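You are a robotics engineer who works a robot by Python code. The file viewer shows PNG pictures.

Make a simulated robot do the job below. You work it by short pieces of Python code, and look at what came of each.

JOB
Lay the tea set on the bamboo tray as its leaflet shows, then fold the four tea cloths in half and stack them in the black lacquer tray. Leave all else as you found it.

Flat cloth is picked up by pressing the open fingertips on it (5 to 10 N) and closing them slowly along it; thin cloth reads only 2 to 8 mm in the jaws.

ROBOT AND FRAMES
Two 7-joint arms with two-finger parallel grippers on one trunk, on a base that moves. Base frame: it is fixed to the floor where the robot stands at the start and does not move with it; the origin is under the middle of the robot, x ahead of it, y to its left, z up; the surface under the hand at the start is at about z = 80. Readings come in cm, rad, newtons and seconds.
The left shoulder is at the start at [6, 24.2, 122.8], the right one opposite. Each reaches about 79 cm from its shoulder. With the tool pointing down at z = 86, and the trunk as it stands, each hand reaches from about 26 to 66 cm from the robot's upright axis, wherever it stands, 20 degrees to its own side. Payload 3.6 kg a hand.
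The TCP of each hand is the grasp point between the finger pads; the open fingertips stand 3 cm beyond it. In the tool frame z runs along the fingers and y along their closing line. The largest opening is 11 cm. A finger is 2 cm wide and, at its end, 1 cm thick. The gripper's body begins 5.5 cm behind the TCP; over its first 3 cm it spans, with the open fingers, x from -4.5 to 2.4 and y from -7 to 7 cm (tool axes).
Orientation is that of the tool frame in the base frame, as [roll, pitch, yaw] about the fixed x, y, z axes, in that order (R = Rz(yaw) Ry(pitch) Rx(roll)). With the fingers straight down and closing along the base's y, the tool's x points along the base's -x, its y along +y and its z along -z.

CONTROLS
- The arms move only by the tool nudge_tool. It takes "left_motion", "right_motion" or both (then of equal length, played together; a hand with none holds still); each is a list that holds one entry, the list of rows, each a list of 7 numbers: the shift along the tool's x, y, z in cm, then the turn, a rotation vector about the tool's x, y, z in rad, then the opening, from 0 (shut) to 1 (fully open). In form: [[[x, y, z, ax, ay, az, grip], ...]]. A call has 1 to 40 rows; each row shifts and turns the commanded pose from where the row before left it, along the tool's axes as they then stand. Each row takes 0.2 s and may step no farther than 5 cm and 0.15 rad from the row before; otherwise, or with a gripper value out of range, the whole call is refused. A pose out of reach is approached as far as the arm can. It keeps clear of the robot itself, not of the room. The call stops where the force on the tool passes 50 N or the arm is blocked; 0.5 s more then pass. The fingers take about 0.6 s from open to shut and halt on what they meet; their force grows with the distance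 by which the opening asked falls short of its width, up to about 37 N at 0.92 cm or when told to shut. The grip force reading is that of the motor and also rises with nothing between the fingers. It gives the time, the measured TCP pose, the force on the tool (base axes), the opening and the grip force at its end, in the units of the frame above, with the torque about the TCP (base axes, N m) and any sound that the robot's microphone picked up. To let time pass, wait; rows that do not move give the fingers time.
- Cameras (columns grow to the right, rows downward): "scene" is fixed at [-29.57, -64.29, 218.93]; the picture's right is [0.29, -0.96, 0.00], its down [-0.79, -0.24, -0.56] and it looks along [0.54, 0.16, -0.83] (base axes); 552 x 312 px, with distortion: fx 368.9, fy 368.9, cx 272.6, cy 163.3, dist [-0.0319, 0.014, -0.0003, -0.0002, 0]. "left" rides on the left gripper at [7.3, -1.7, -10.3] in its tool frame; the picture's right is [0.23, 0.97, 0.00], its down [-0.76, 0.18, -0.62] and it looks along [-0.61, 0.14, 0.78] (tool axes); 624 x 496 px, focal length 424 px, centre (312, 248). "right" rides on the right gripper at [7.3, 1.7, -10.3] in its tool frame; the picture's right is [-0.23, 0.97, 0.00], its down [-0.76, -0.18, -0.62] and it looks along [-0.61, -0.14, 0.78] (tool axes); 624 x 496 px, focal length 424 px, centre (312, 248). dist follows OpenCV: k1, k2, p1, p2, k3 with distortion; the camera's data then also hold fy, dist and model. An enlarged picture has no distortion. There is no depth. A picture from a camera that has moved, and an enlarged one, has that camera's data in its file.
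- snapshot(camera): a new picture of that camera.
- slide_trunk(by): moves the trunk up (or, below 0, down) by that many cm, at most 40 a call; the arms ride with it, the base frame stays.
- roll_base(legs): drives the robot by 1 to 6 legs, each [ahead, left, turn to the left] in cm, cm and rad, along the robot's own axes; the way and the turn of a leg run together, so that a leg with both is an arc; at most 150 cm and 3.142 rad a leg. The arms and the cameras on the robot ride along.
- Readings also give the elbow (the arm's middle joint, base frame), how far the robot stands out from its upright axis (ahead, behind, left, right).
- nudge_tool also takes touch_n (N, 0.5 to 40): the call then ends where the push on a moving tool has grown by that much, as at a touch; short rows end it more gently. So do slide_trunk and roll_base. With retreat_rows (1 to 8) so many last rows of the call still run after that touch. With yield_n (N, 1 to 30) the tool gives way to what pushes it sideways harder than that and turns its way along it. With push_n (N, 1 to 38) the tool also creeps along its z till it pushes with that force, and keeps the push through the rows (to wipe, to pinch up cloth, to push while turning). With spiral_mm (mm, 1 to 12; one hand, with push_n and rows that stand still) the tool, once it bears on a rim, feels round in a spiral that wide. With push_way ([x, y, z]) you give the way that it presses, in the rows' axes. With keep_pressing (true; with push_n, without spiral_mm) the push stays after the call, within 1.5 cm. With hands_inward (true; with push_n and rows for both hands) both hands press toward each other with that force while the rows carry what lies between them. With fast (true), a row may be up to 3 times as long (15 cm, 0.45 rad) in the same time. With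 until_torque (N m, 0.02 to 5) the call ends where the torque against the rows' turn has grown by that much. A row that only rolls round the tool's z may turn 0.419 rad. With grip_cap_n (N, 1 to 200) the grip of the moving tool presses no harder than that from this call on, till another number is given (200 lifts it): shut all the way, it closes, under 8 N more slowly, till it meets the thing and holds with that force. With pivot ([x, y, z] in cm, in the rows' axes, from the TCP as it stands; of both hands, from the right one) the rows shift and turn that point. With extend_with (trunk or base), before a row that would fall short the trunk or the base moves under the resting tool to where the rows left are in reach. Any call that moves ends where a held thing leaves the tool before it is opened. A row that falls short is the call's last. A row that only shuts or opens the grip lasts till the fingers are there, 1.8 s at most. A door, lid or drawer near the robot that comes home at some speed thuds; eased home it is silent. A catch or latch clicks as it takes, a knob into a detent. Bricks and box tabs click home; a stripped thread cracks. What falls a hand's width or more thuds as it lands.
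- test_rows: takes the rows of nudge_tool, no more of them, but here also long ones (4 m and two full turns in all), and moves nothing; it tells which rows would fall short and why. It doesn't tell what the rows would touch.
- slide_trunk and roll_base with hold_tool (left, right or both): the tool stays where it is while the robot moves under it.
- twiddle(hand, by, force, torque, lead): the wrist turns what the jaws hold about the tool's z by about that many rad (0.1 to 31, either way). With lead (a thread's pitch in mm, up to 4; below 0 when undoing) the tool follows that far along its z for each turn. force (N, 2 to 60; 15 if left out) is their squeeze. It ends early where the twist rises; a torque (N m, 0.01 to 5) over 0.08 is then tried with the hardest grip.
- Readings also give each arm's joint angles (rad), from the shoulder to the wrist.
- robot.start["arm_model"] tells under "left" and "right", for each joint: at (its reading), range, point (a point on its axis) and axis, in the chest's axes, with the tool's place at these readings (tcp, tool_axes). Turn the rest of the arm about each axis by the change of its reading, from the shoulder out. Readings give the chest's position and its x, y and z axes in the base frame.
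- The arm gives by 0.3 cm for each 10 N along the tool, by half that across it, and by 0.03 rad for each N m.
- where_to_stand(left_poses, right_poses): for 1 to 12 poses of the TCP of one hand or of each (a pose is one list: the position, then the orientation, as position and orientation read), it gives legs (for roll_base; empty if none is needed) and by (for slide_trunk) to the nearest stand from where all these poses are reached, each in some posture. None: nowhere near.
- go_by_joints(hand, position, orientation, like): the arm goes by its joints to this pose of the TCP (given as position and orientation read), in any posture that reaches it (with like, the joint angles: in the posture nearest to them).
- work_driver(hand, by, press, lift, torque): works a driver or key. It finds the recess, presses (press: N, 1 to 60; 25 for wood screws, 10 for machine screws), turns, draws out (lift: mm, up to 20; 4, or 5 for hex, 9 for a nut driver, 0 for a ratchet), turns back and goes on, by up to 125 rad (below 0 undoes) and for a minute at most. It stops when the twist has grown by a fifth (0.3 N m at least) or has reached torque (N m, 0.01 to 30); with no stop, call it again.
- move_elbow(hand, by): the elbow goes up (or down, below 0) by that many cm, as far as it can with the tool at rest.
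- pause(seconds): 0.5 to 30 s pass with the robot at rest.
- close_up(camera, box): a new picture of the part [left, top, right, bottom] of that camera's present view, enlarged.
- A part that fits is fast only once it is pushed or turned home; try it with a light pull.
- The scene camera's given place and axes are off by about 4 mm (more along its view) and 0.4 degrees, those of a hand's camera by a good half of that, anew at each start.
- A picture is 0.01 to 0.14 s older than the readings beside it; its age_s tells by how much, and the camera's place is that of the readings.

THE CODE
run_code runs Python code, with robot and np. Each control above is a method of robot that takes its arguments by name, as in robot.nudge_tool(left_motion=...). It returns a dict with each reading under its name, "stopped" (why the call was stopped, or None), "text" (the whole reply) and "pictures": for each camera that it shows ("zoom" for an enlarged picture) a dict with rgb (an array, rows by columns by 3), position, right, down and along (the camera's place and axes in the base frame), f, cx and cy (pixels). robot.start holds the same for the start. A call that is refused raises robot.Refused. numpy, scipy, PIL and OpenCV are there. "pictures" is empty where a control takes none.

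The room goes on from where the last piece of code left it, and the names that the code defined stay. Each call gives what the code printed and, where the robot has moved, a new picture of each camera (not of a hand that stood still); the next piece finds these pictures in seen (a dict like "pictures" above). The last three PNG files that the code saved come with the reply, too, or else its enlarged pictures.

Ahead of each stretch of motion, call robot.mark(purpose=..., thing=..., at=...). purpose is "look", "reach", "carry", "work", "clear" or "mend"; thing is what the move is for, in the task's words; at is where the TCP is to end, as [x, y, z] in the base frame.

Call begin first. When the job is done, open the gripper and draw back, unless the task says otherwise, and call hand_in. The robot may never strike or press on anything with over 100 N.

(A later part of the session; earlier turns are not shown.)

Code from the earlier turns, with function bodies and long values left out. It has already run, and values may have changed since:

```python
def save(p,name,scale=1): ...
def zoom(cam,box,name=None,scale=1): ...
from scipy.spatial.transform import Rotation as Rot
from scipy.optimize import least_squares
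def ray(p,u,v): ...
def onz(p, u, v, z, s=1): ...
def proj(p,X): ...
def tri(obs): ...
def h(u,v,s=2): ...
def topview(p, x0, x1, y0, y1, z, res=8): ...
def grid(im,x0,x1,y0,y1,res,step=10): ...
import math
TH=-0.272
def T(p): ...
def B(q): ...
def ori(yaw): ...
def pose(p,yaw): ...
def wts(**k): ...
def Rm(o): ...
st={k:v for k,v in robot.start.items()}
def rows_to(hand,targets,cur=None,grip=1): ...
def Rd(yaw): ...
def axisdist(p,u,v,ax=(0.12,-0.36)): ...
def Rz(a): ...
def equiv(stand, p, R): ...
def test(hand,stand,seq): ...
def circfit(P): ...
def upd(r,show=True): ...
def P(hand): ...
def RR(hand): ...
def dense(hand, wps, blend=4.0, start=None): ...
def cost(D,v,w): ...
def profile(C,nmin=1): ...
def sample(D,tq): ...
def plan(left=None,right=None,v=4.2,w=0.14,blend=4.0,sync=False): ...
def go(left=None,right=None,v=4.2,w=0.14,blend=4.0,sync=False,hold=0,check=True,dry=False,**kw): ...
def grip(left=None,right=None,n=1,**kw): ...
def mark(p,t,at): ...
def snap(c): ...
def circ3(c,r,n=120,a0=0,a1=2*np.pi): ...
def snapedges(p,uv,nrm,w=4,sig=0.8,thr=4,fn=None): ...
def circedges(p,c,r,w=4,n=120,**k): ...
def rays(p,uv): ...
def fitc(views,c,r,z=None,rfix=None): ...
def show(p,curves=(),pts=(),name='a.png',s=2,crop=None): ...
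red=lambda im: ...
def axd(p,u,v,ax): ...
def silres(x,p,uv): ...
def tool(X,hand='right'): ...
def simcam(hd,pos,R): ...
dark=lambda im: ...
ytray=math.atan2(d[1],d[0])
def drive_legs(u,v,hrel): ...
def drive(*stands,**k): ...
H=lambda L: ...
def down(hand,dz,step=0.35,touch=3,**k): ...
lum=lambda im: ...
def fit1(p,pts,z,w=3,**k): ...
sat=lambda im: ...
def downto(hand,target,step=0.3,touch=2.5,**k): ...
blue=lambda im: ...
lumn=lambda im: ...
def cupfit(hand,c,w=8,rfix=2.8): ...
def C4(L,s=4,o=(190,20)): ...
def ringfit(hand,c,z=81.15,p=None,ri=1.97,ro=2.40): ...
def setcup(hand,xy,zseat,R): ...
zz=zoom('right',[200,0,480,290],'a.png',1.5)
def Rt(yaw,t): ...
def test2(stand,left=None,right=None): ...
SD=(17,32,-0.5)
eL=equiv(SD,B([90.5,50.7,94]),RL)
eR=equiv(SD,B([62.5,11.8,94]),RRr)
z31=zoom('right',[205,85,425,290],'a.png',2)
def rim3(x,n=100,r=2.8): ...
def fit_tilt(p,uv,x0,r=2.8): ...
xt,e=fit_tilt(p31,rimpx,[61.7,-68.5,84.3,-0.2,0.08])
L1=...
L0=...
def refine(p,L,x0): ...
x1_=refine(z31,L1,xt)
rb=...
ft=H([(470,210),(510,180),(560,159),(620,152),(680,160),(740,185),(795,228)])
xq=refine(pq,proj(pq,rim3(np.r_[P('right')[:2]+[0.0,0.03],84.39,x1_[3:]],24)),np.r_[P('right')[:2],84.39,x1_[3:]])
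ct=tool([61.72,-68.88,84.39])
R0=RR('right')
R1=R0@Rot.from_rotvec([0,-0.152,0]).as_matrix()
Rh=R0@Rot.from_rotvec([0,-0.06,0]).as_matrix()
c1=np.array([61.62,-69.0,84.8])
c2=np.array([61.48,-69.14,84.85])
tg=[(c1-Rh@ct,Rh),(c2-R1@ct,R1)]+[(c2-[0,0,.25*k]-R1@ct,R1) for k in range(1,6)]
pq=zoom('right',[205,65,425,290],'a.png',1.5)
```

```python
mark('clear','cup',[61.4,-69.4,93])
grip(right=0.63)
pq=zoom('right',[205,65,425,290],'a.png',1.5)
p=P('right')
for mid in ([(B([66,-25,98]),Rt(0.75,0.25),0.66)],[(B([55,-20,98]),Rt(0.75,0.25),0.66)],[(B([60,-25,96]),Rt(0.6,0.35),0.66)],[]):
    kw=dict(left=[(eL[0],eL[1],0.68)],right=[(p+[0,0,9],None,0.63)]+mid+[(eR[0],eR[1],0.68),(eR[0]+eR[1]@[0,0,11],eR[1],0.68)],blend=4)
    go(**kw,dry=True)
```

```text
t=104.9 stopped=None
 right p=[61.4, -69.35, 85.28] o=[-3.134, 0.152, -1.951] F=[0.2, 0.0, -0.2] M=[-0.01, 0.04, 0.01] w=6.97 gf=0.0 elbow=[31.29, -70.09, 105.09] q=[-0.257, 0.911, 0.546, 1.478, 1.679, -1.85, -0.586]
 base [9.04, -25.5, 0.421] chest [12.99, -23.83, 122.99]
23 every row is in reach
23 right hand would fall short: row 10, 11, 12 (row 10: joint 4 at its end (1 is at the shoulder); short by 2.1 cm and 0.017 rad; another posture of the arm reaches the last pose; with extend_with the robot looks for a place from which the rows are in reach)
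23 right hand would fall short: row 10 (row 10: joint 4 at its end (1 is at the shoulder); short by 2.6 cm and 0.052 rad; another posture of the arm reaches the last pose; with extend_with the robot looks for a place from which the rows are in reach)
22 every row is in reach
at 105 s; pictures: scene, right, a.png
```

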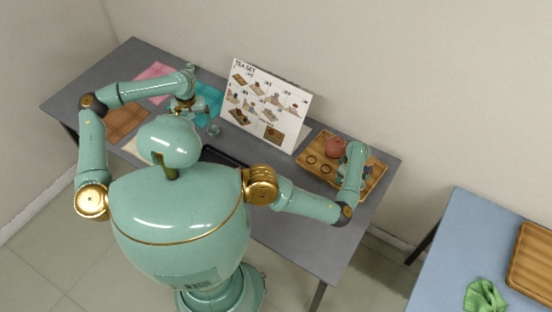

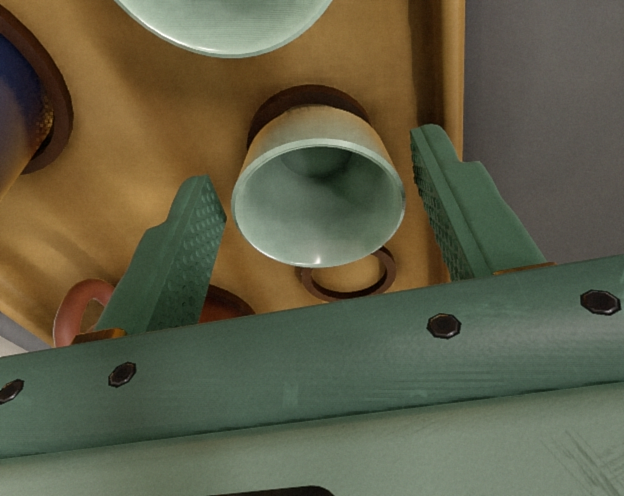

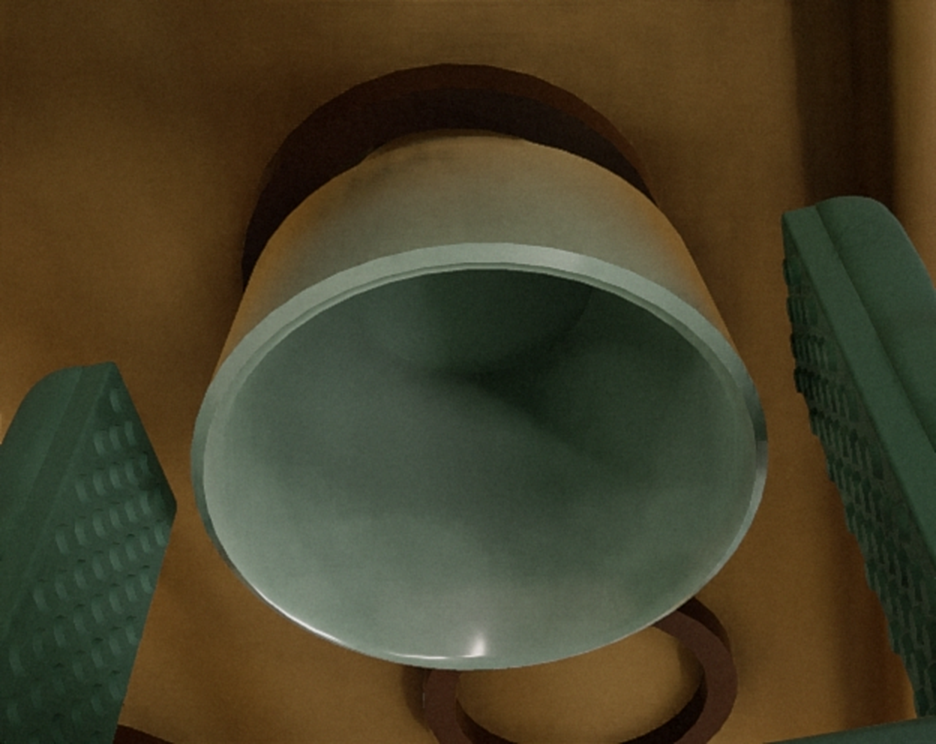

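```python
mark('reach','cups',B([62.5,11.8,94]))
p=P('right')
go(left=[(eL[0],eL[1],0.68)],right=[(p+[0,0,9],None,0.63),(eR[0],eR[1],0.68)],blend=3.5)
print(T(st['right_elbow']),T(st['left_elbow']))
zt2=zoom('scene',[296,126,390,204],'c.png',2)
```

```text
t=109.5 stopped=None
 left p=[38.58, 44.3, 93.94] o=[3.138, 0.438, -2.22] F=[0.1, -0.4, -0.1] M=[0.05, 0.0, 0.0] w=7.39 gf=0.0 elbow=[6.8, 30.0, 118.32] q=[1.363, 1.164, -1.499, 1.4, 1.471, -1.208, 1.21]
 right p=[52.35, -1.49, 94.19] o=[3.14, 0.434, -2.114] F=[0.3, -0.7, 0.1] M=[0.06, 0.06, 0.03] w=7.28 gf=0.1 elbow=[44.59, -35.11, 100.9] q=[0.85, 0.044, -0.916, 1.648, 1.133, -2.002, 1.087]
 base [9.04, -25.5, 0.421] chest [12.97, -23.79, 123.0]
[ 52.38 -21.84 100.9 ] [ -1.51  30.72 118.32]
at 110 s; pictures: scene, right, left, c.png
```

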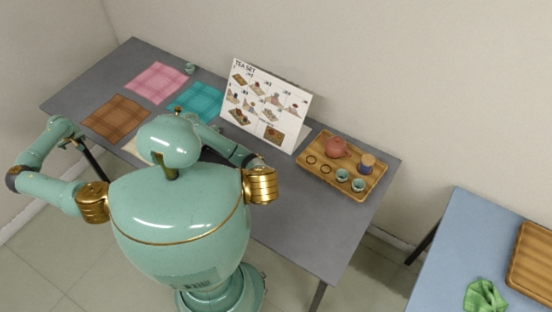

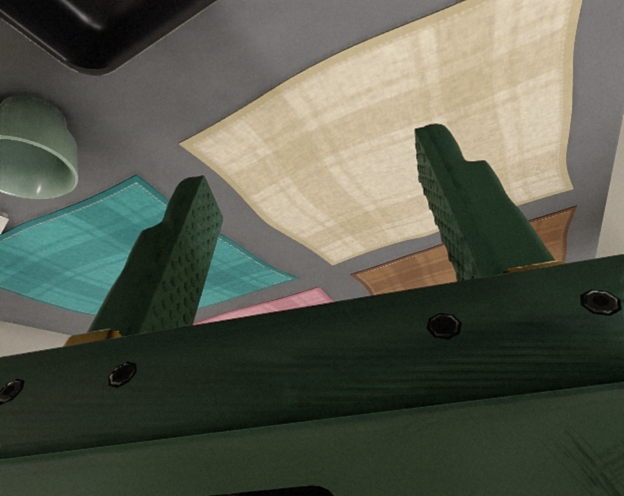

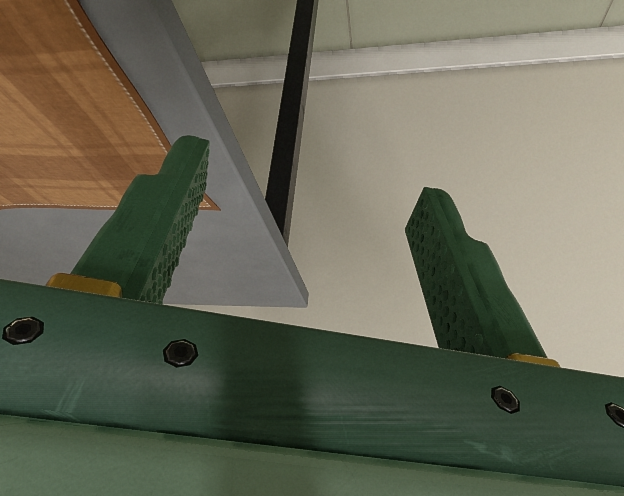

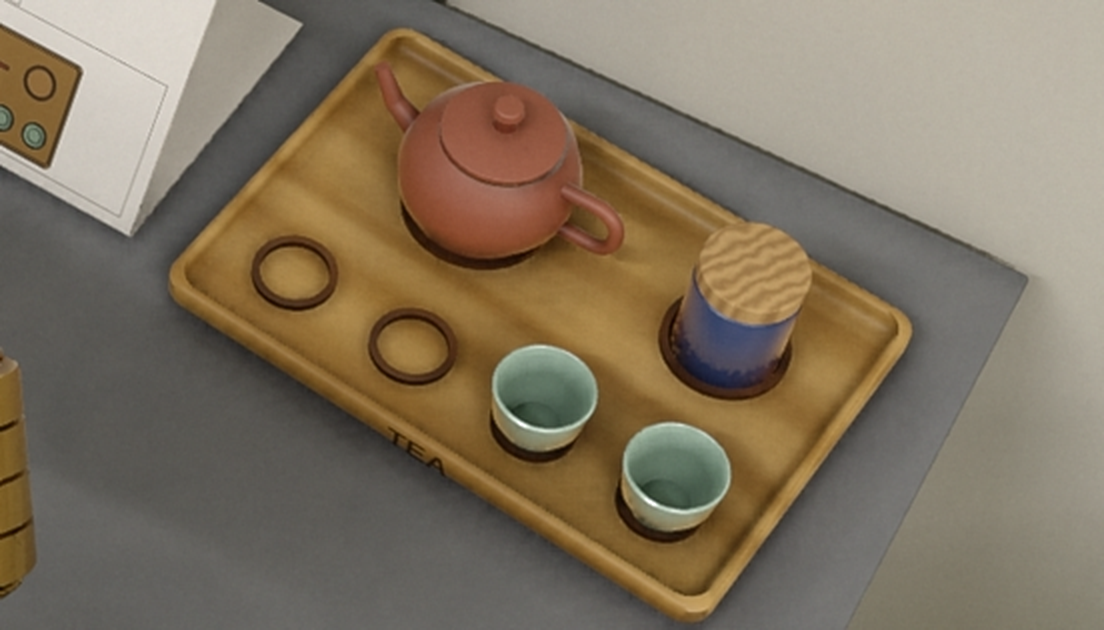

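```python
zcl=zoom('scene',[76,52,232,150],'b.png',2)
zpink=zoom('scene',[118,56,196,110]); zbrown=zoom('scene',[76,88,154,150])
pr_far=seen['right']
drive(SD)
```

```text
[[7.06207224724544, 57.06760554611633, -1.193]]
t=113.5 stopped=None
 left p=[101.22, 24.66, 93.93] o=[3.138, 0.438, 2.859] F=[-0.3, -0.7, 0.0] M=[0.07, -0.04, 0.02] w=7.39 gf=0.1 elbow=[76.39, 49.3, 118.29] q=[1.363, 1.164, -1.499, 1.4, 1.47, -1.208, 1.21]
 right p=[63.41, -4.69, 94.18] o=[3.14, 0.434, 2.967] F=[-0.4, -0.4, 0.0] M=[0.07, -0.05, 0.01] w=7.28 gf=0.1 elbow=[29.32, -9.49, 100.79] q=[0.85, 0.044, -0.916, 1.649, 1.133, -2.0, 1.087]
 base [25.54, 26.56, -0.785] chest [28.47, 24.05, 122.98]
stand [17.47 32.45  0.  ] -0.513
at 114 s; pictures: scene, right, left, b.png
```

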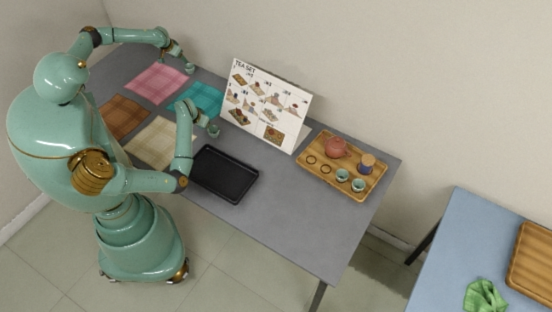

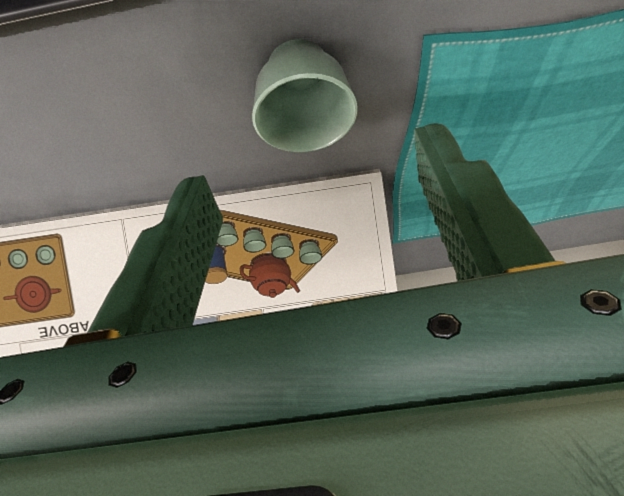

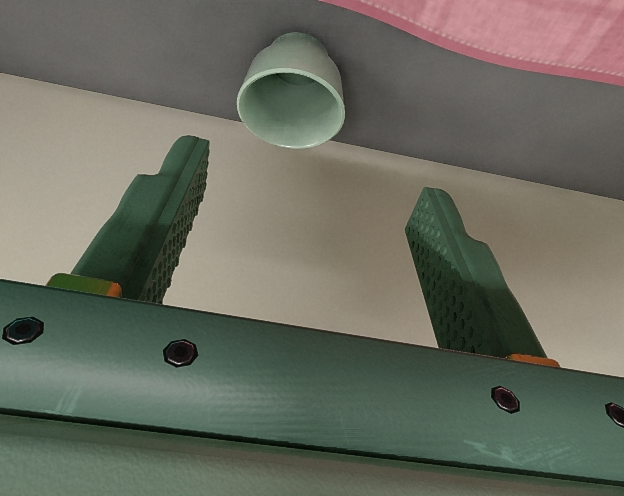

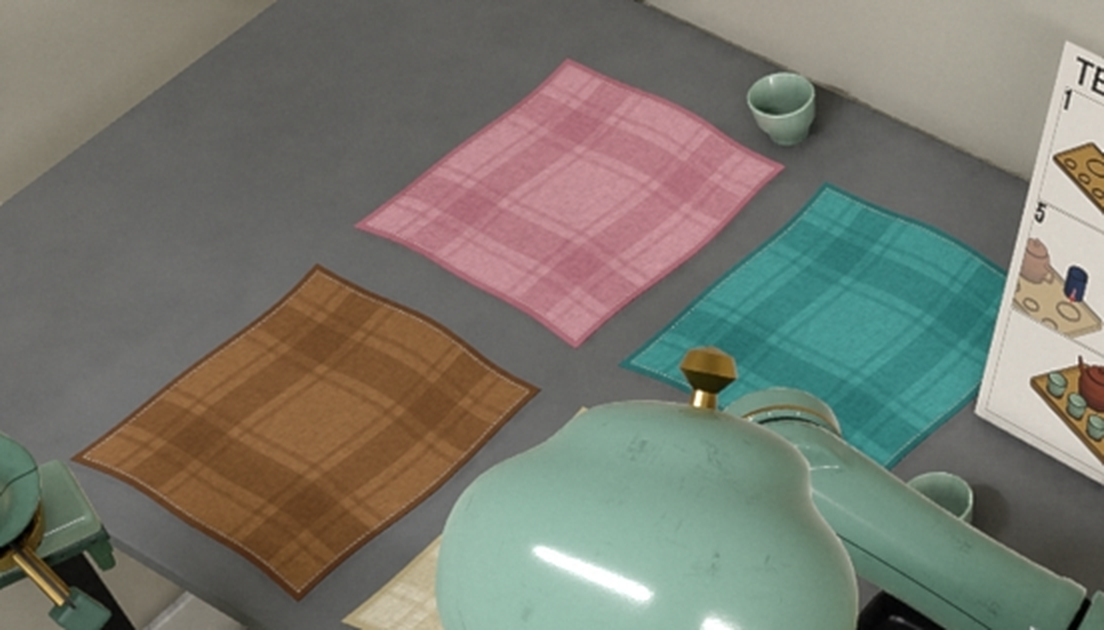

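```python
pL=seen['left'];pR=seen['right']
def cupfit2(hand,pts,z=83.6,box=None,name='a.png'):
    p=snap(hand); c,r0,_=circfit([onz(p,*q,z) for q in pts])
    uv=np.array(pts,float); lo=uv.min(0)-15;hi=uv.max(0)+15
    pz=zoom(hand,[int(max(lo[0],0)),int(max(lo[1]-35,0)),int(hi[0]),int(hi[1])])
    E=circedges(pz,[*c,z],r0,8,n=160,thr=1.5,fn=lambda im:-im[...,1]); x,e=fitc([(pz,E)],[*c,z],2.8,rfix=2.8)
    E=circedges(pz,x[:3],2.8,4,n=160,thr=1.5,fn=lambda im:-im[...,1]); x,e=fitc([(pz,E)],x[:3],2.8,rfix=2.8)
    print(hand,'cup',x,round(e,3),'table',T(x[:3]),'tool',tool(x[:3],hand),'at z',fitc([(pz,E)],x[:3],2.8,z=z)[0]); show(pz,[circ3(x[:3],2.8)],[],name,1.3); return x
xD=cupfit2('left',[(237,104),(255,78),(290,68),(328,82),(345,112),(330,138),(295,148),(255,134)],name='a.png')
xC=cupfit2('right',[(252,116),(268,86),(305,73),(342,83),(357,108),(342,138),(303,151),(266,140)],name='b.png')
Rl=Rm(robot.start['left_orientation']);tl0=np.array(robot.start['left_position'])
zf=zoom('left',[165,125,245,205],'c.png')
for q in [(209.5,140.5),(207.5,186),(424.5,187),(405.5,230.5)]:
    o,d=ray(pL,*q); o=tool(o,'left'); d=d@RR('left'); print(q,o+d*(3-o[2])/d[2])
```

```text
left cup [106.5   22.27  84.05   2.8 ] 0.011 table [96.6  50.06 84.05] tool [-1.   -0.86 11.38] at z [106.95  22.16  83.6    2.88]
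right cup [69.06 -6.37 83.93  2.8 ] 0.021 table [68.23 12.42 83.93] tool [-1.   -0.69 11.76] at z [69.38 -6.48 83.6   2.86]
(209.5, 140.5) [ 0.68 -3.6   3.  ]
(207.5, 186) [-1.07 -3.53  3.  ]
(424.5, 187) [0.64 4.02 3.  ]
(405.5, 230.5) [-1.32  4.05  3.  ]
at 114 s; pictures: a.png, b.png, c.png
```

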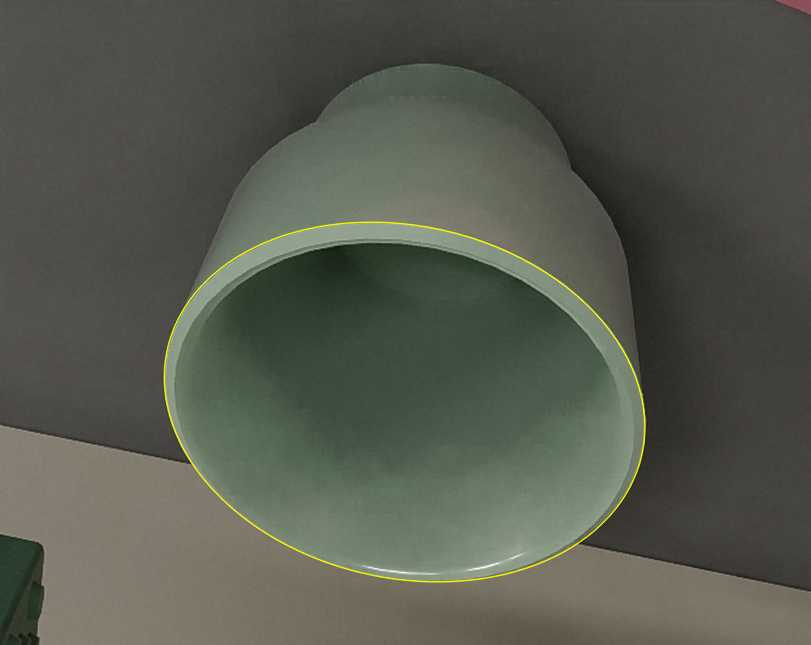

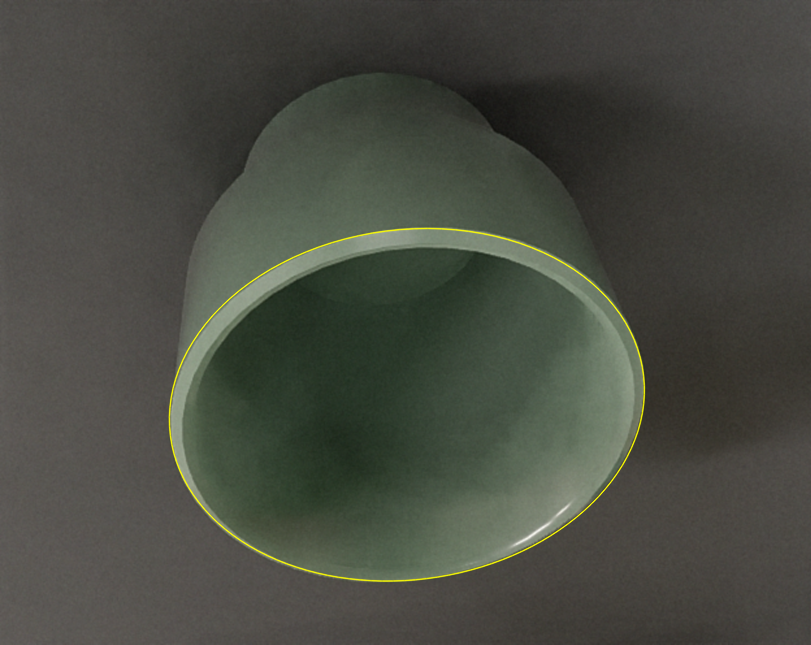

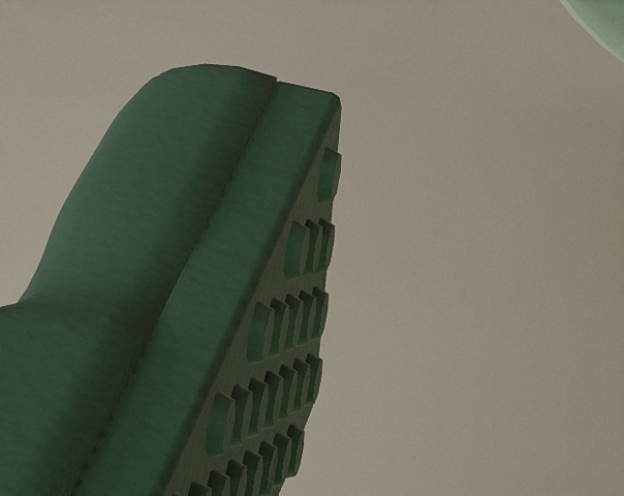

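```python
COFF={'left':np.array([-0.3,0.22,0]),'right':np.array([0.16,0.02,0])}
RLc=RR('left');RRc=RR('right')
gL=xD[:3]-RLc@(COFF['left']+[0,0,1.0]); gR=xC[:3]-RRc@(COFF['right']+[0,0,1.0])
mark('reach','cups',gL)
go(left=[(gL-RLc@[0,0,5],None,0.66),(gL,None,0.64)],right=[(gR-RRc@[0,0,5],None,0.66),(gR,None,0.64)],v=3,blend=2)
grip(left=0.0,right=0.0,grip_cap_n=18)
```

```text
t=115.6 stopped=None
 left p=[105.71, 22.26, 84.86] o=[3.138, 0.44, 2.861] F=[-0.2, -0.2, 0.0] M=[0.03, -0.03, 0.0] w=7.11 gf=0.1 elbow=[76.58, 40.81, 113.01] q=[1.222, 0.857, -1.464, 0.843, 1.482, -0.951, 0.89]
 right p=[68.81, -6.33, 84.93] o=[3.136, 0.434, 2.969] F=[-0.8, -0.5, 0.0] M=[0.08, -0.09, 0.04] w=6.97 gf=0.0 elbow=[32.01, -7.2, 101.61] q=[0.878, -0.066, -0.983, 1.162, 0.894, -1.494, 0.75]
 base [25.54, 26.56, -0.783] chest [28.48, 24.08, 122.99]
t=116.9 stopped=None
 left p=[105.72, 22.28, 84.91] o=[3.138, 0.436, 2.86] F=[0.0, -0.6, 0.4] M=[0.07, 0.03, 0.02] w=5.4 gf=17.6 elbow=[76.58, 40.81, 113.01] q=[1.223, 0.857, -1.463, 0.841, 1.485, -0.956, 0.888]
 right p=[68.82, -6.35, 84.95] o=[3.14, 0.434, 2.971] F=[-0.2, -0.3, -0.2] M=[0.05, -0.04, 0.01] w=5.43 gf=15.6 elbow=[32.01, -7.2, 101.61] q=[0.88, -0.066, -0.984, 1.162, 0.892, -1.496, 0.752]
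 base [25.54, 26.56, -0.783] chest [28.48, 24.08, 122.98]
at 117 s; pictures: scene, right, left
```

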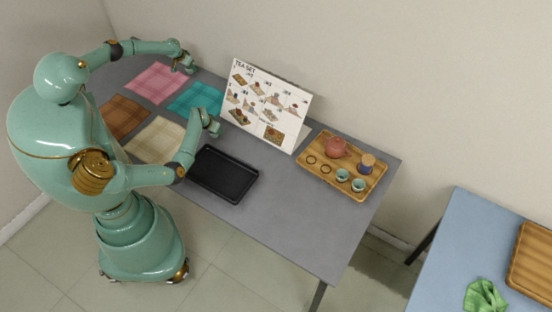

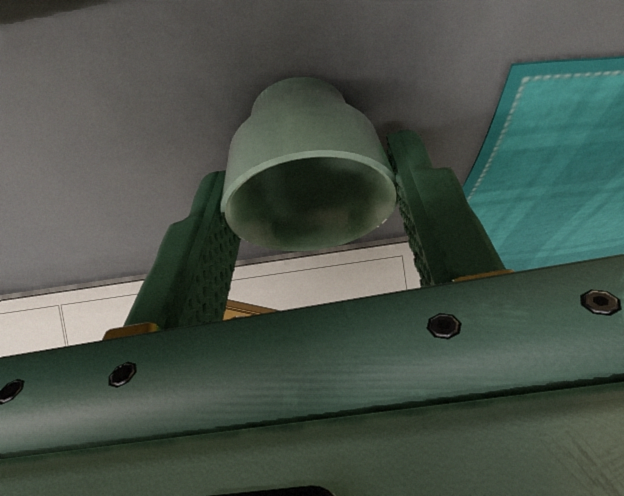

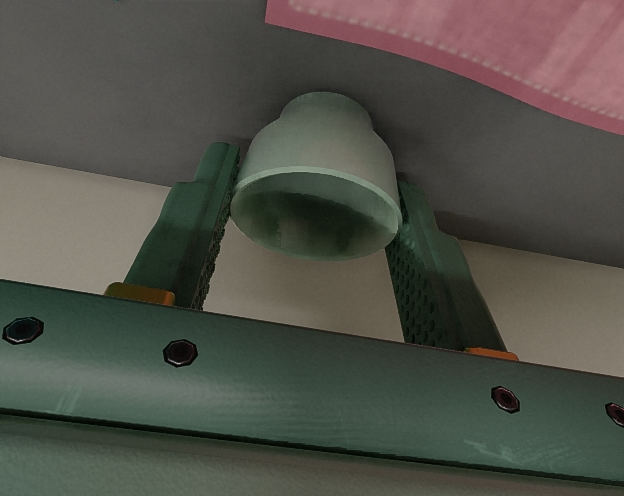

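```python
pLg=seen['left'];pRg=seen['right']
FOOT={}
for hd,rimp,ftp in(('left',[(231,205),(245,178),(275,167),(318,168),(360,180),(392,202),(401,222),(385,248),(350,260),(300,259),(255,240)],[(281,117),(292,100),(310,93),(325,92),(345,97),(362,110),(372,130)]),('right',[(223,205),(237,176),(270,158),(310,150),(355,154),(385,170),(397,195),(380,228),(340,246),(295,250),(250,238)],[(251,113),(260,92),(280,80),(302,77),(325,81),(340,92),(347,102)])):
    pz=zoom(hd,[215,65,415,275]); p_=pLg if hd=='left' else pRg
    c,r0,_=circfit([onz(p_,*q,84) for q in rimp]); g=lambda im:-im[...,1]
    E=circedges(pz,[*c,84],r0,6,n=160,thr=1.5,fn=g); x,e=fitc([(pz,E)],[*c,84],2.8,rfix=2.8)
    zf_=x[2]-3.85; c,r0,_=circfit([onz(p_,*q,zf_) for q in ftp]); Ef=circedges(pz,[*c,zf_],r0,5,n=160,thr=1,fn=g); Ef=Ef[Ef[:,1]<proj(pz,[*c,zf_])[0,1]-20]
    xf,ef=fitc([(pz,Ef)],[*c,zf_],1.77,z=zf_); xf2,_=fitc([(pz,Ef)],[*c,zf_],1.77,rfix=1.77)
    print(hd,x,round(e,3),tool(x[:3],hd),'foot',xf,xf2,round(ef,3)); FOOT[hd]=(tool(x[:3],hd),tool(xf[:3],hd),RR(hd))
    show(pz,[circ3(x[:3],2.8),circ3(xf[:3],xf[3])],[],hd+'.png',1.3)
```

```text
left [106.53  22.24  84.17   2.8 ] 0.022 [-0.4   0.19  1.01] foot [106.41  22.32  80.32   1.66] [107.14  22.23  79.64   1.77] 0.004
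right [69.05 -6.44 84.06  2.8 ] 0.016 [ 0.15 -0.05  0.91] foot [68.91 -6.45 80.21  1.67] [69.53 -6.66 79.57  1.77] 0.002
at 117 s; pictures: left.png, right.png
```

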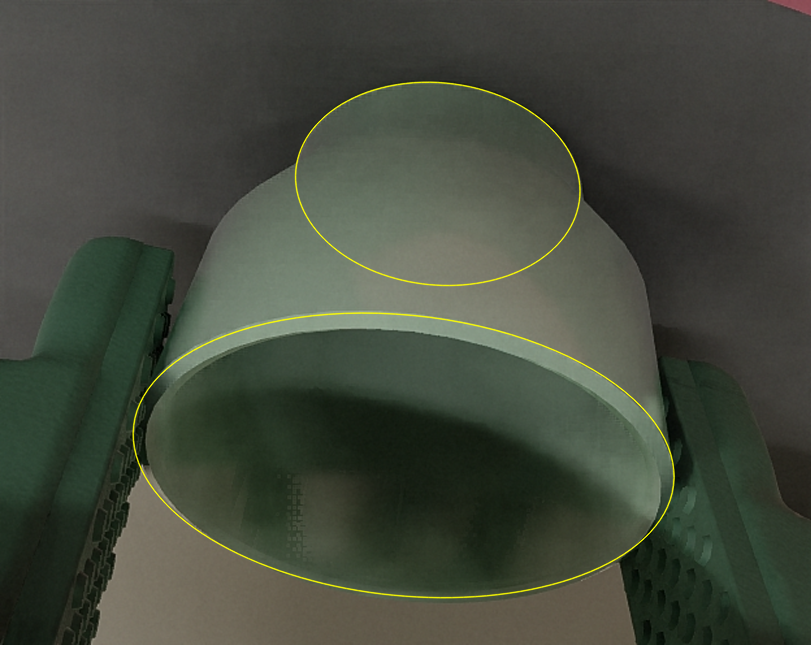

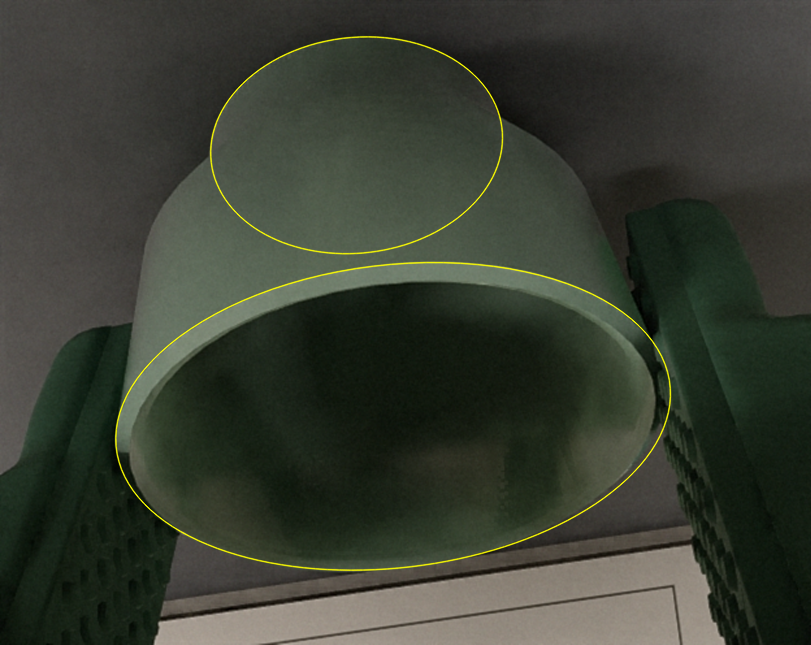

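```python
for hd in FOOT:
    rim_,_,R_=FOOT[hd]; FOOT[hd]=(rim_,rim_+R_.T@np.array([0,0,-4.0]),R_)
def yawof(R): 
    y=R[:,1]; return math.atan2(-y[0],y[1])
def withyaw(R,yaw): return Rz(yaw-yawof(R))@R
SP=(17,-35,0.0)
RLp=withyaw(FOOT['left'][2],TH-0.6); RRp=withyaw(FOOT['right'][2],TH+0.6)
eL=equiv(SP,B([60,-13,96]),RLp); eR=equiv(SP,B([75,-44.8,91.5]),RRp)
print(T(eL[0]),T(eR[0]))
mark('carry','cups',B([78.4,-42.5,85.7]))
pl=P('left');pr=P('right')
go(left=[(pl+B([-2,0,7]),),(eL[0],eL[1])],right=[(pr+B([-1,0,7]),),(eR[0],eR[1])],v=3.6,blend=3)
if all(5.2<st[k+'_gripper_width']<5.7 for k in('left','right')): drive(SP)
```

```text
[65.73 30.61 96.  ] [63.26 -4.47 91.5 ]
t=120.0 stopped=None
 left p=[71.54, 11.85, 95.93] o=[3.14, 0.44, 1.759] F=[0.2, -0.2, -0.7] M=[-0.01, 0.0, 0.0] w=5.4 gf=17.8 elbow=[76.81, 47.61, 117.49] q=[1.358, 1.107, -1.548, 2.218, 1.396, -1.265, 0.956]
 right p=[59.63, -21.2, 91.46] o=[-3.142, 0.434, 2.955] F=[-0.3, -0.4, -0.8] M=[0.07, -0.04, 0.02] w=5.43 gf=15.9 elbow=[23.79, -15.49, 102.33] q=[0.88, 0.293, -0.742, 1.468, 1.197, -1.731, 0.63]
 base [25.54, 26.56, -0.783] chest [28.49, 24.06, 122.93]
[[16.776922200866252, -66.08996099211092, 0.511]]
t=123.8 stopped=None
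 left p=[54.7, -28.42, 95.94] o=[3.14, 0.44, 2.285] F=[-0.3, 0.0, -0.2] M=[0.0, -0.06, 0.03] w=5.36 gf=16.9 elbow=[41.28, 5.09, 117.5] q=[1.36, 1.108, -1.546, 2.22, 1.396, -1.265, 0.958]
 right p=[60.92, -63.02, 91.46] o=[-3.14, 0.433, -2.805] F=[0.2, -0.5, 0.0] M=[0.08, 0.07, 0.03] w=5.43 gf=16.1 elbow=[27.0, -75.99, 102.31] q=[0.88, 0.291, -0.744, 1.466, 1.197, -1.731, 0.632]
 base [7.38, -37.79, -0.256] chest [11.3, -39.39, 122.93]
stand [ 17.26 -34.42   0.  ] 0.016000000000000014
at 124 s; pictures: scene, right, left
```

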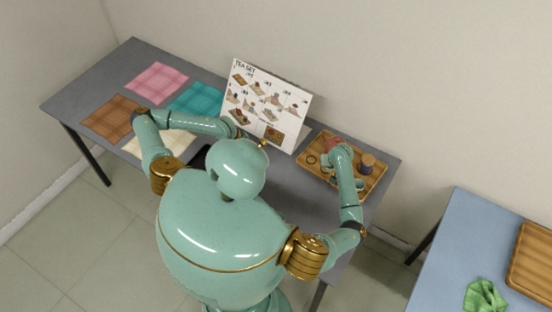

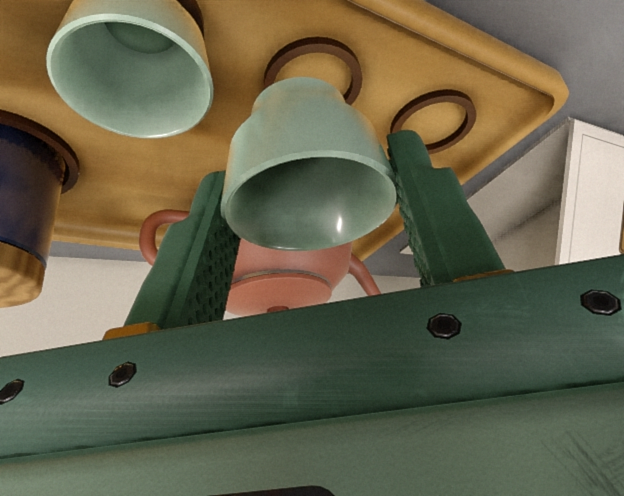

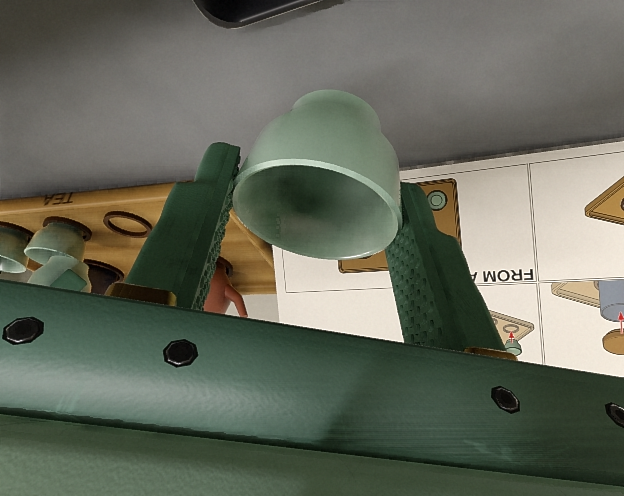

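```python
pR2=seen['right'];pL2=seen['left']
zR2=zoom('right',[245,20,495,190],'a.png',2)
zR3=zoom('right',[35,0,225,150],'b.png',1.5)
zL2=zoom('left',[215,65,415,275],'c.png',2)
```

```text
at 124 s; pictures: a.png, b.png, c.png
```

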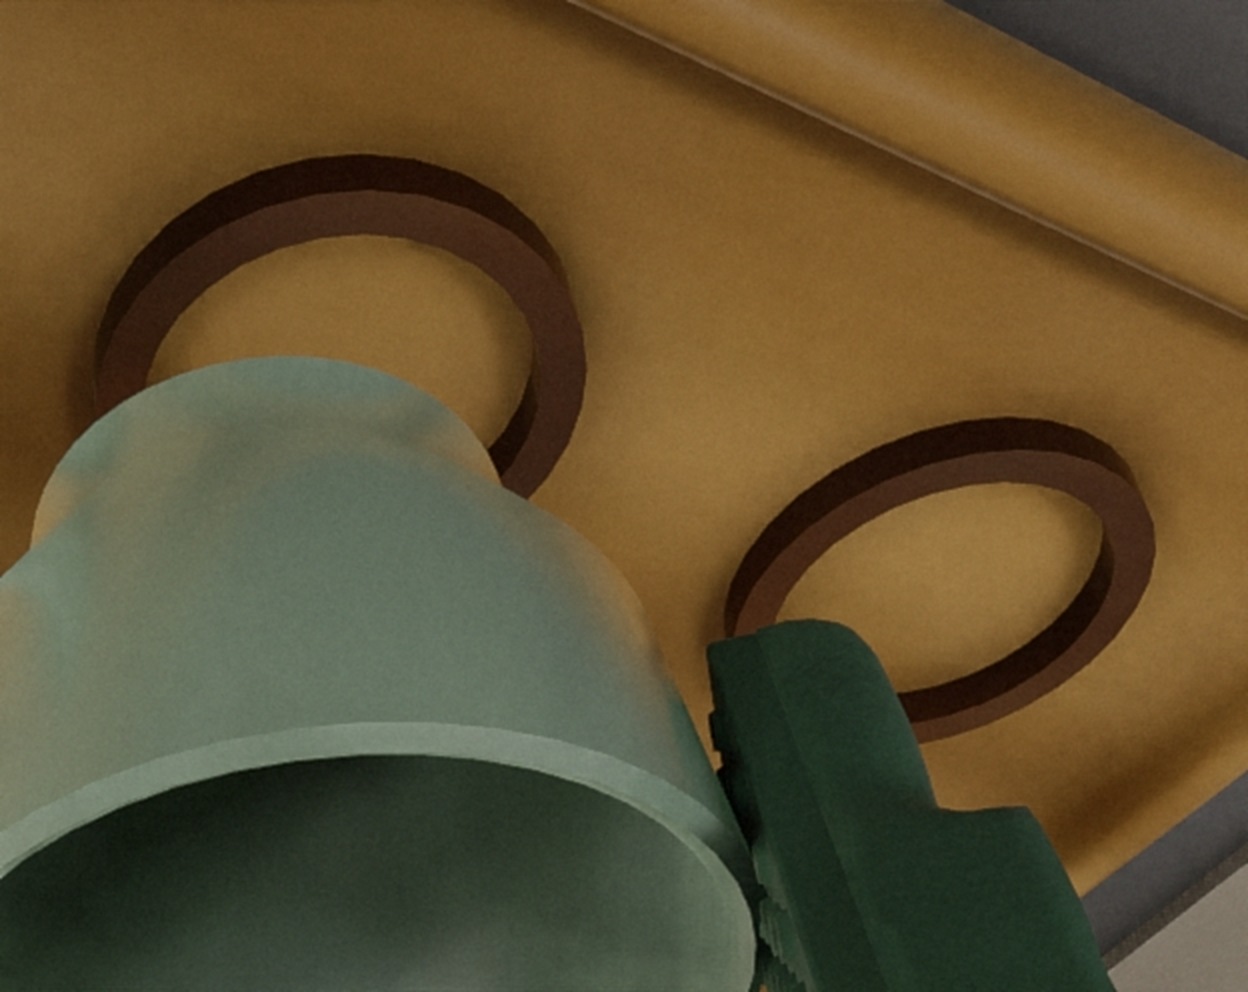

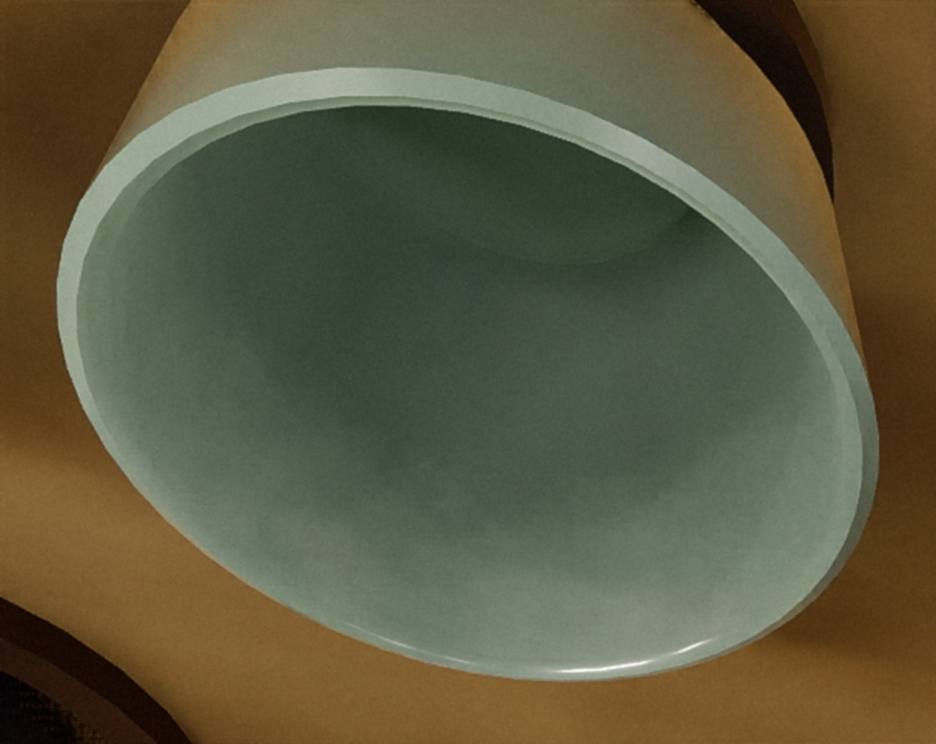

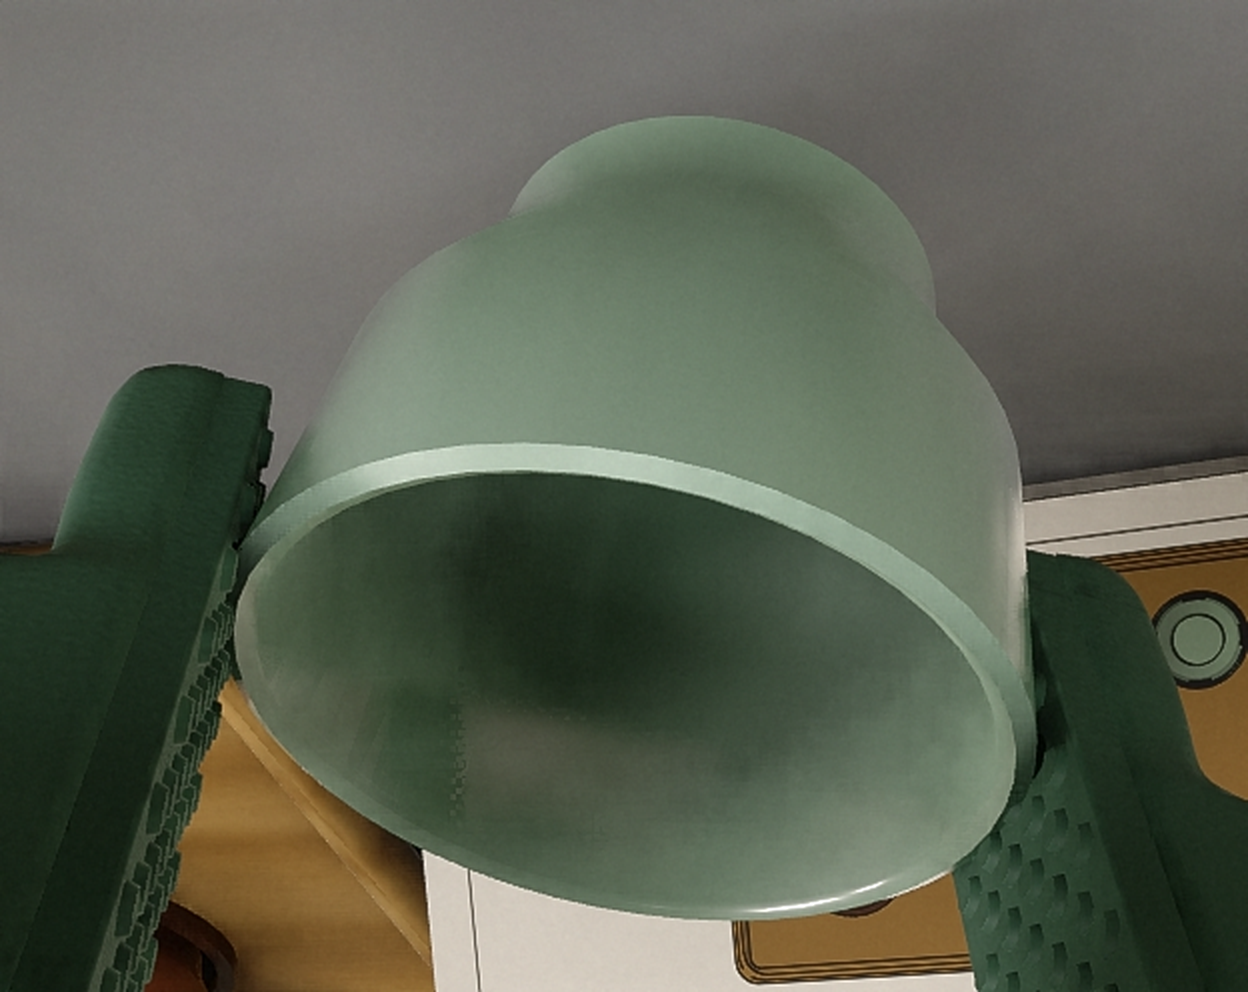

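```python
r2i=H([(147,382),(160,345),(190,305),(240,265),(300,242),(365,234),(425,240),(485,269),(520,310),(536,360),(534,415),(505,470)])
r2o=H([(97,385),(108,350),(135,300),(200,237),(280,200),(365,190),(440,197),(520,240),(565,295),(585,365),(575,425),(530,495)])
r1i=H([(777,620),(795,585),(840,542),(900,505),(960,487),(1010,482),(1060,490),(1095,514),(1112,555),(1103,600),(1070,648),(1010,692),(950,716),(915,722)])
r1o=H([(736,632),(755,590),(810,530),(880,484),(950,457),(1010,449),(1075,457),(1130,485),(1152,520),(1154,560),(1125,620),(1070,680),(1000,722),(925,743)])
for z in (80.6,80.9,81.2,81.5):
    a=[fitc([(zR2,L)],c,r0,z=z)[0] for L,c,r0 in((r2i,(64.3,-62,z),2),(r2o,(64.3,-62,z),2.4),(r1i,(67.3,-54.7,z),2),(r1o,(67.3,-54.7,z),2.4))]
    print(z,a,'pitch',np.linalg.norm(a[0][:2]+a[1][:2]-a[2][:2]-a[3][:2])/2)
rim3p=np.array([h(*q,1.5) for q in[(57,295),(68,235),(110,165),(190,108),(280,76),(370,67),(480,81),(600,122),(720,195),(820,292),(868,385),(878,470),(850,550),(780,622),(680,668),(580,681),(450,666),(330,627),(200,548),(110,455),(70,375)]])
print('r3 cup',fitc([(zR3,rim3p)],(61.5,-69.1,84.3),2.8,rfix=2.8))
def cuppose(hd,pz,rimp,ftp):
    oR,dR=rays(pz,rimp); oF,dF=rays(pz,ftp)
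    def f(x):
        n=Rot.from_rotvec([x[3],x[4],0]).apply([0,0,1]); out=[]
        for o,d,c,r in((oR,dR,x[:3],2.8),(oF,dF,x[:3]-4.0*n,1.69)):
            X=o+d*(((c-o)@n)/(d@n))[:,None]; out.append(np.linalg.norm(X-c,axis=1)-r)
        return np.concatenate(out)
    s=least_squares(f,np.r_[P(hd)+RR(hd)@FOOT[hd][0],0,0],loss='cauchy',f_scale=.03); x=s.x; n=Rot.from_rotvec([x[3],x[4],0]).apply([0,0,1])
    print(hd,'rim',x[:3],'lean deg',np.degrees(n[:2]),'res',np.median(abs(s.fun)).round(3),'tool rim',tool(x[:3],hd),'foot',tool(x[:3]-4*n,hd),'was',FOOT[hd][0],FOOT[hd][1])
    return tool(x[:3],hd),tool(x[:3]-4*n,hd),n@RR(hd)
cpL=cuppose('left',zL2,H([(236,610),(250,540),(310,488),(400,455),(520,442),(640,453),(770,490),(890,555),(980,635),(1030,720),(1030,780),(990,835),(900,893),(800,916),(720,920),(600,906),(480,872),(360,817),(280,745),(243,675)]),H([(512,210),(535,175),(580,140),(630,121),(690,115),(750,122),(810,144),(870,183),(915,232),(932,280)]))
zR4=zoom('right',[215,65,415,275],'c.png',2)
```

```text
80.6 [array([ 65.15, -61.43,  80.6 ,   2.01]), array([ 65.15, -61.43,  80.6 ,   2.48]), array([ 67.93, -53.84,  80.6 ,   2.  ]), array([ 67.92, -53.83,  80.6 ,   2.46])] pitch 8.086790989212615
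80.9 [array([ 64.88, -61.49,  80.9 ,   1.98]), array([ 64.88, -61.5 ,  80.9 ,   2.44]), array([ 67.61, -54.04,  80.9 ,   1.97]), array([ 67.61, -54.03,  80.9 ,   2.42])] pitch 7.945112593736046
81.2 [array([ 64.62, -61.55,  81.2 ,   1.94]), array([ 64.62, -61.56,  81.2 ,   2.4 ]), array([ 67.3 , -54.23,  81.2 ,   1.93]), array([ 67.29, -54.22,  81.2 ,   2.38])] pitch 7.803433815392879
81.5 [array([ 64.35, -61.62,  81.5 ,   1.91]), array([ 64.35, -61.62,  81.5 ,   2.35]), array([ 66.98, -54.43,  81.5 ,   1.9 ]), array([ 66.98, -54.42,  81.5 ,   2.34])] pitch 7.661752290367881
r3 cup (array([ 61.77, -68.96,  84.69,   2.8 ]), np.float64(0.01650836905566866))
left rim [ 55.31 -28.83  95.06] lean deg [-4.65 -3.39] res 0.013 tool rim [-0.27  0.19  1.1 ] foot [1.39 0.58 4.71] was [-0.4   0.19  1.01] [1.29 0.17 4.63]
at 124 s; pictures: c.png
```

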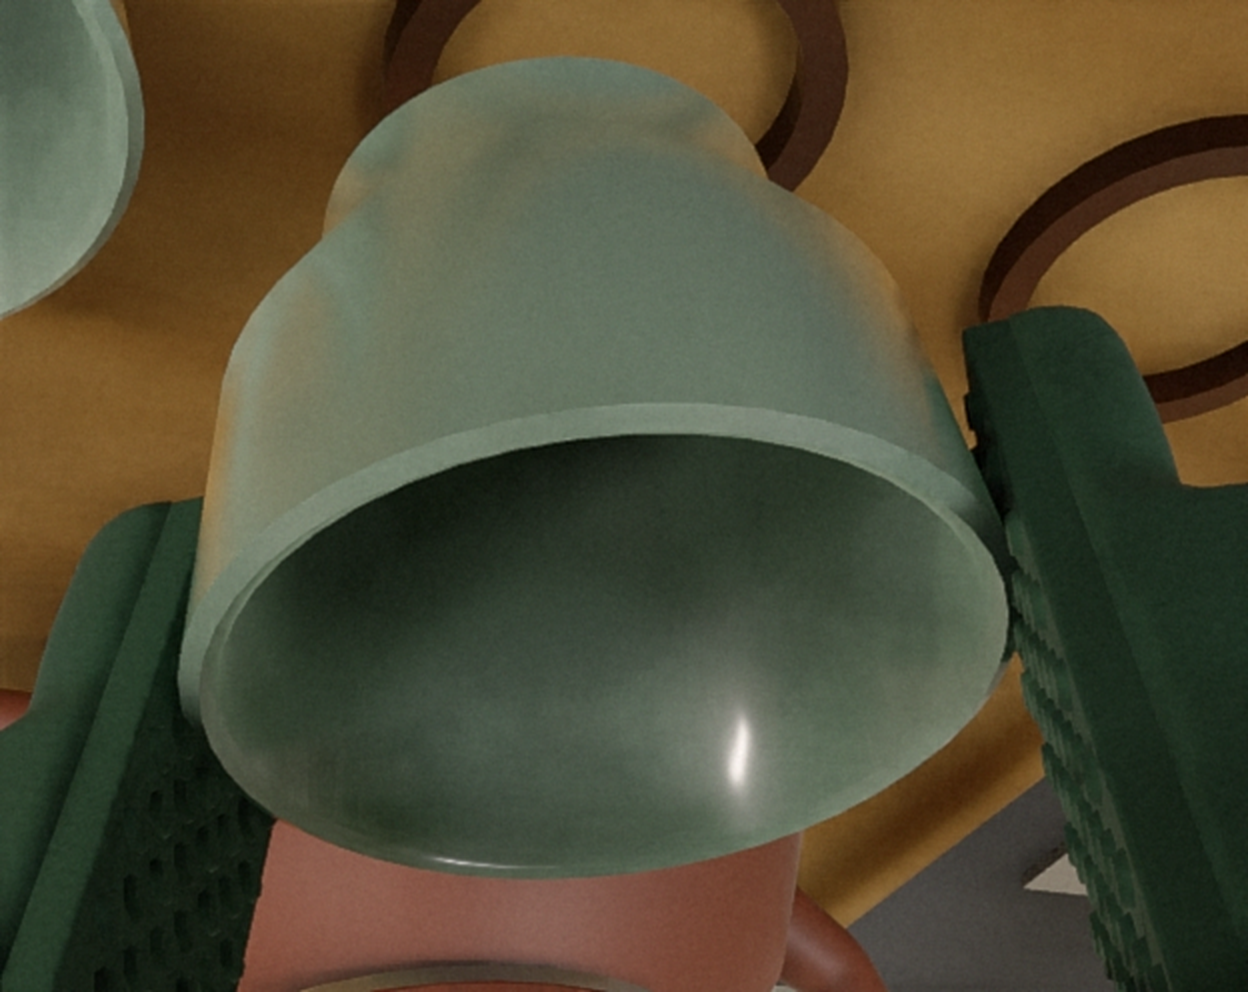

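```python
cpR=cuppose('right',zR4,H([(180,680),(195,610),(250,548),(340,482),(450,434),(560,409),(680,402),(790,415),(900,455),(975,505),(1005,560),(1003,665),(960,725),(880,785),(780,838),(660,868),(540,878),(420,866),(310,833),(230,775),(190,720)]),H([(324,235),(335,180),(370,132),(420,94),(490,66),(565,56),(630,64),(690,90),(735,125),(765,172)]))
ring2=np.array([64.99,-61.47,80.38])
Rq=RR('right'); fw=Rz(yawof(Rq))@[1,0,0]
tg=ring2+[0,0,1.3]-0.25*fw-Rq@cpR[1]; print(tg)
mark('carry','cup',tg-[0,0,1.3])
go(right=[(tg+[0,0,2.2]-0.5*fw,),(tg,)],v=2.4,blend=1.2)
zR5=zoom('right',[215,25,405,175],'a.png',2)
```

```text
right rim [ 61.24 -63.    90.5 ] lean deg [-0.09  0.86] res 0.014 tool rim [ 0.12 -0.09  1.  ] foot [ 1.81 -0.14  4.63] was [ 0.15 -0.05  0.91] [ 1.84 -0.06  4.54]
[ 64.43 -61.51  86.64]
t=125.1 stopped=None
 right p=[64.45, -61.55, 86.64] o=[-3.14, 0.433, -2.801] F=[-0.4, -0.9, -0.6] M=[0.13, -0.05, 0.04] w=5.43 gf=15.6 elbow=[29.18, -72.49, 102.69] q=[0.916, 0.169, -0.78, 1.164, 1.065, -1.501, 0.45]
 base [7.38, -37.79, -0.256] chest [11.28, -39.44, 122.93]
at 125 s; pictures: scene, right, a.png
```

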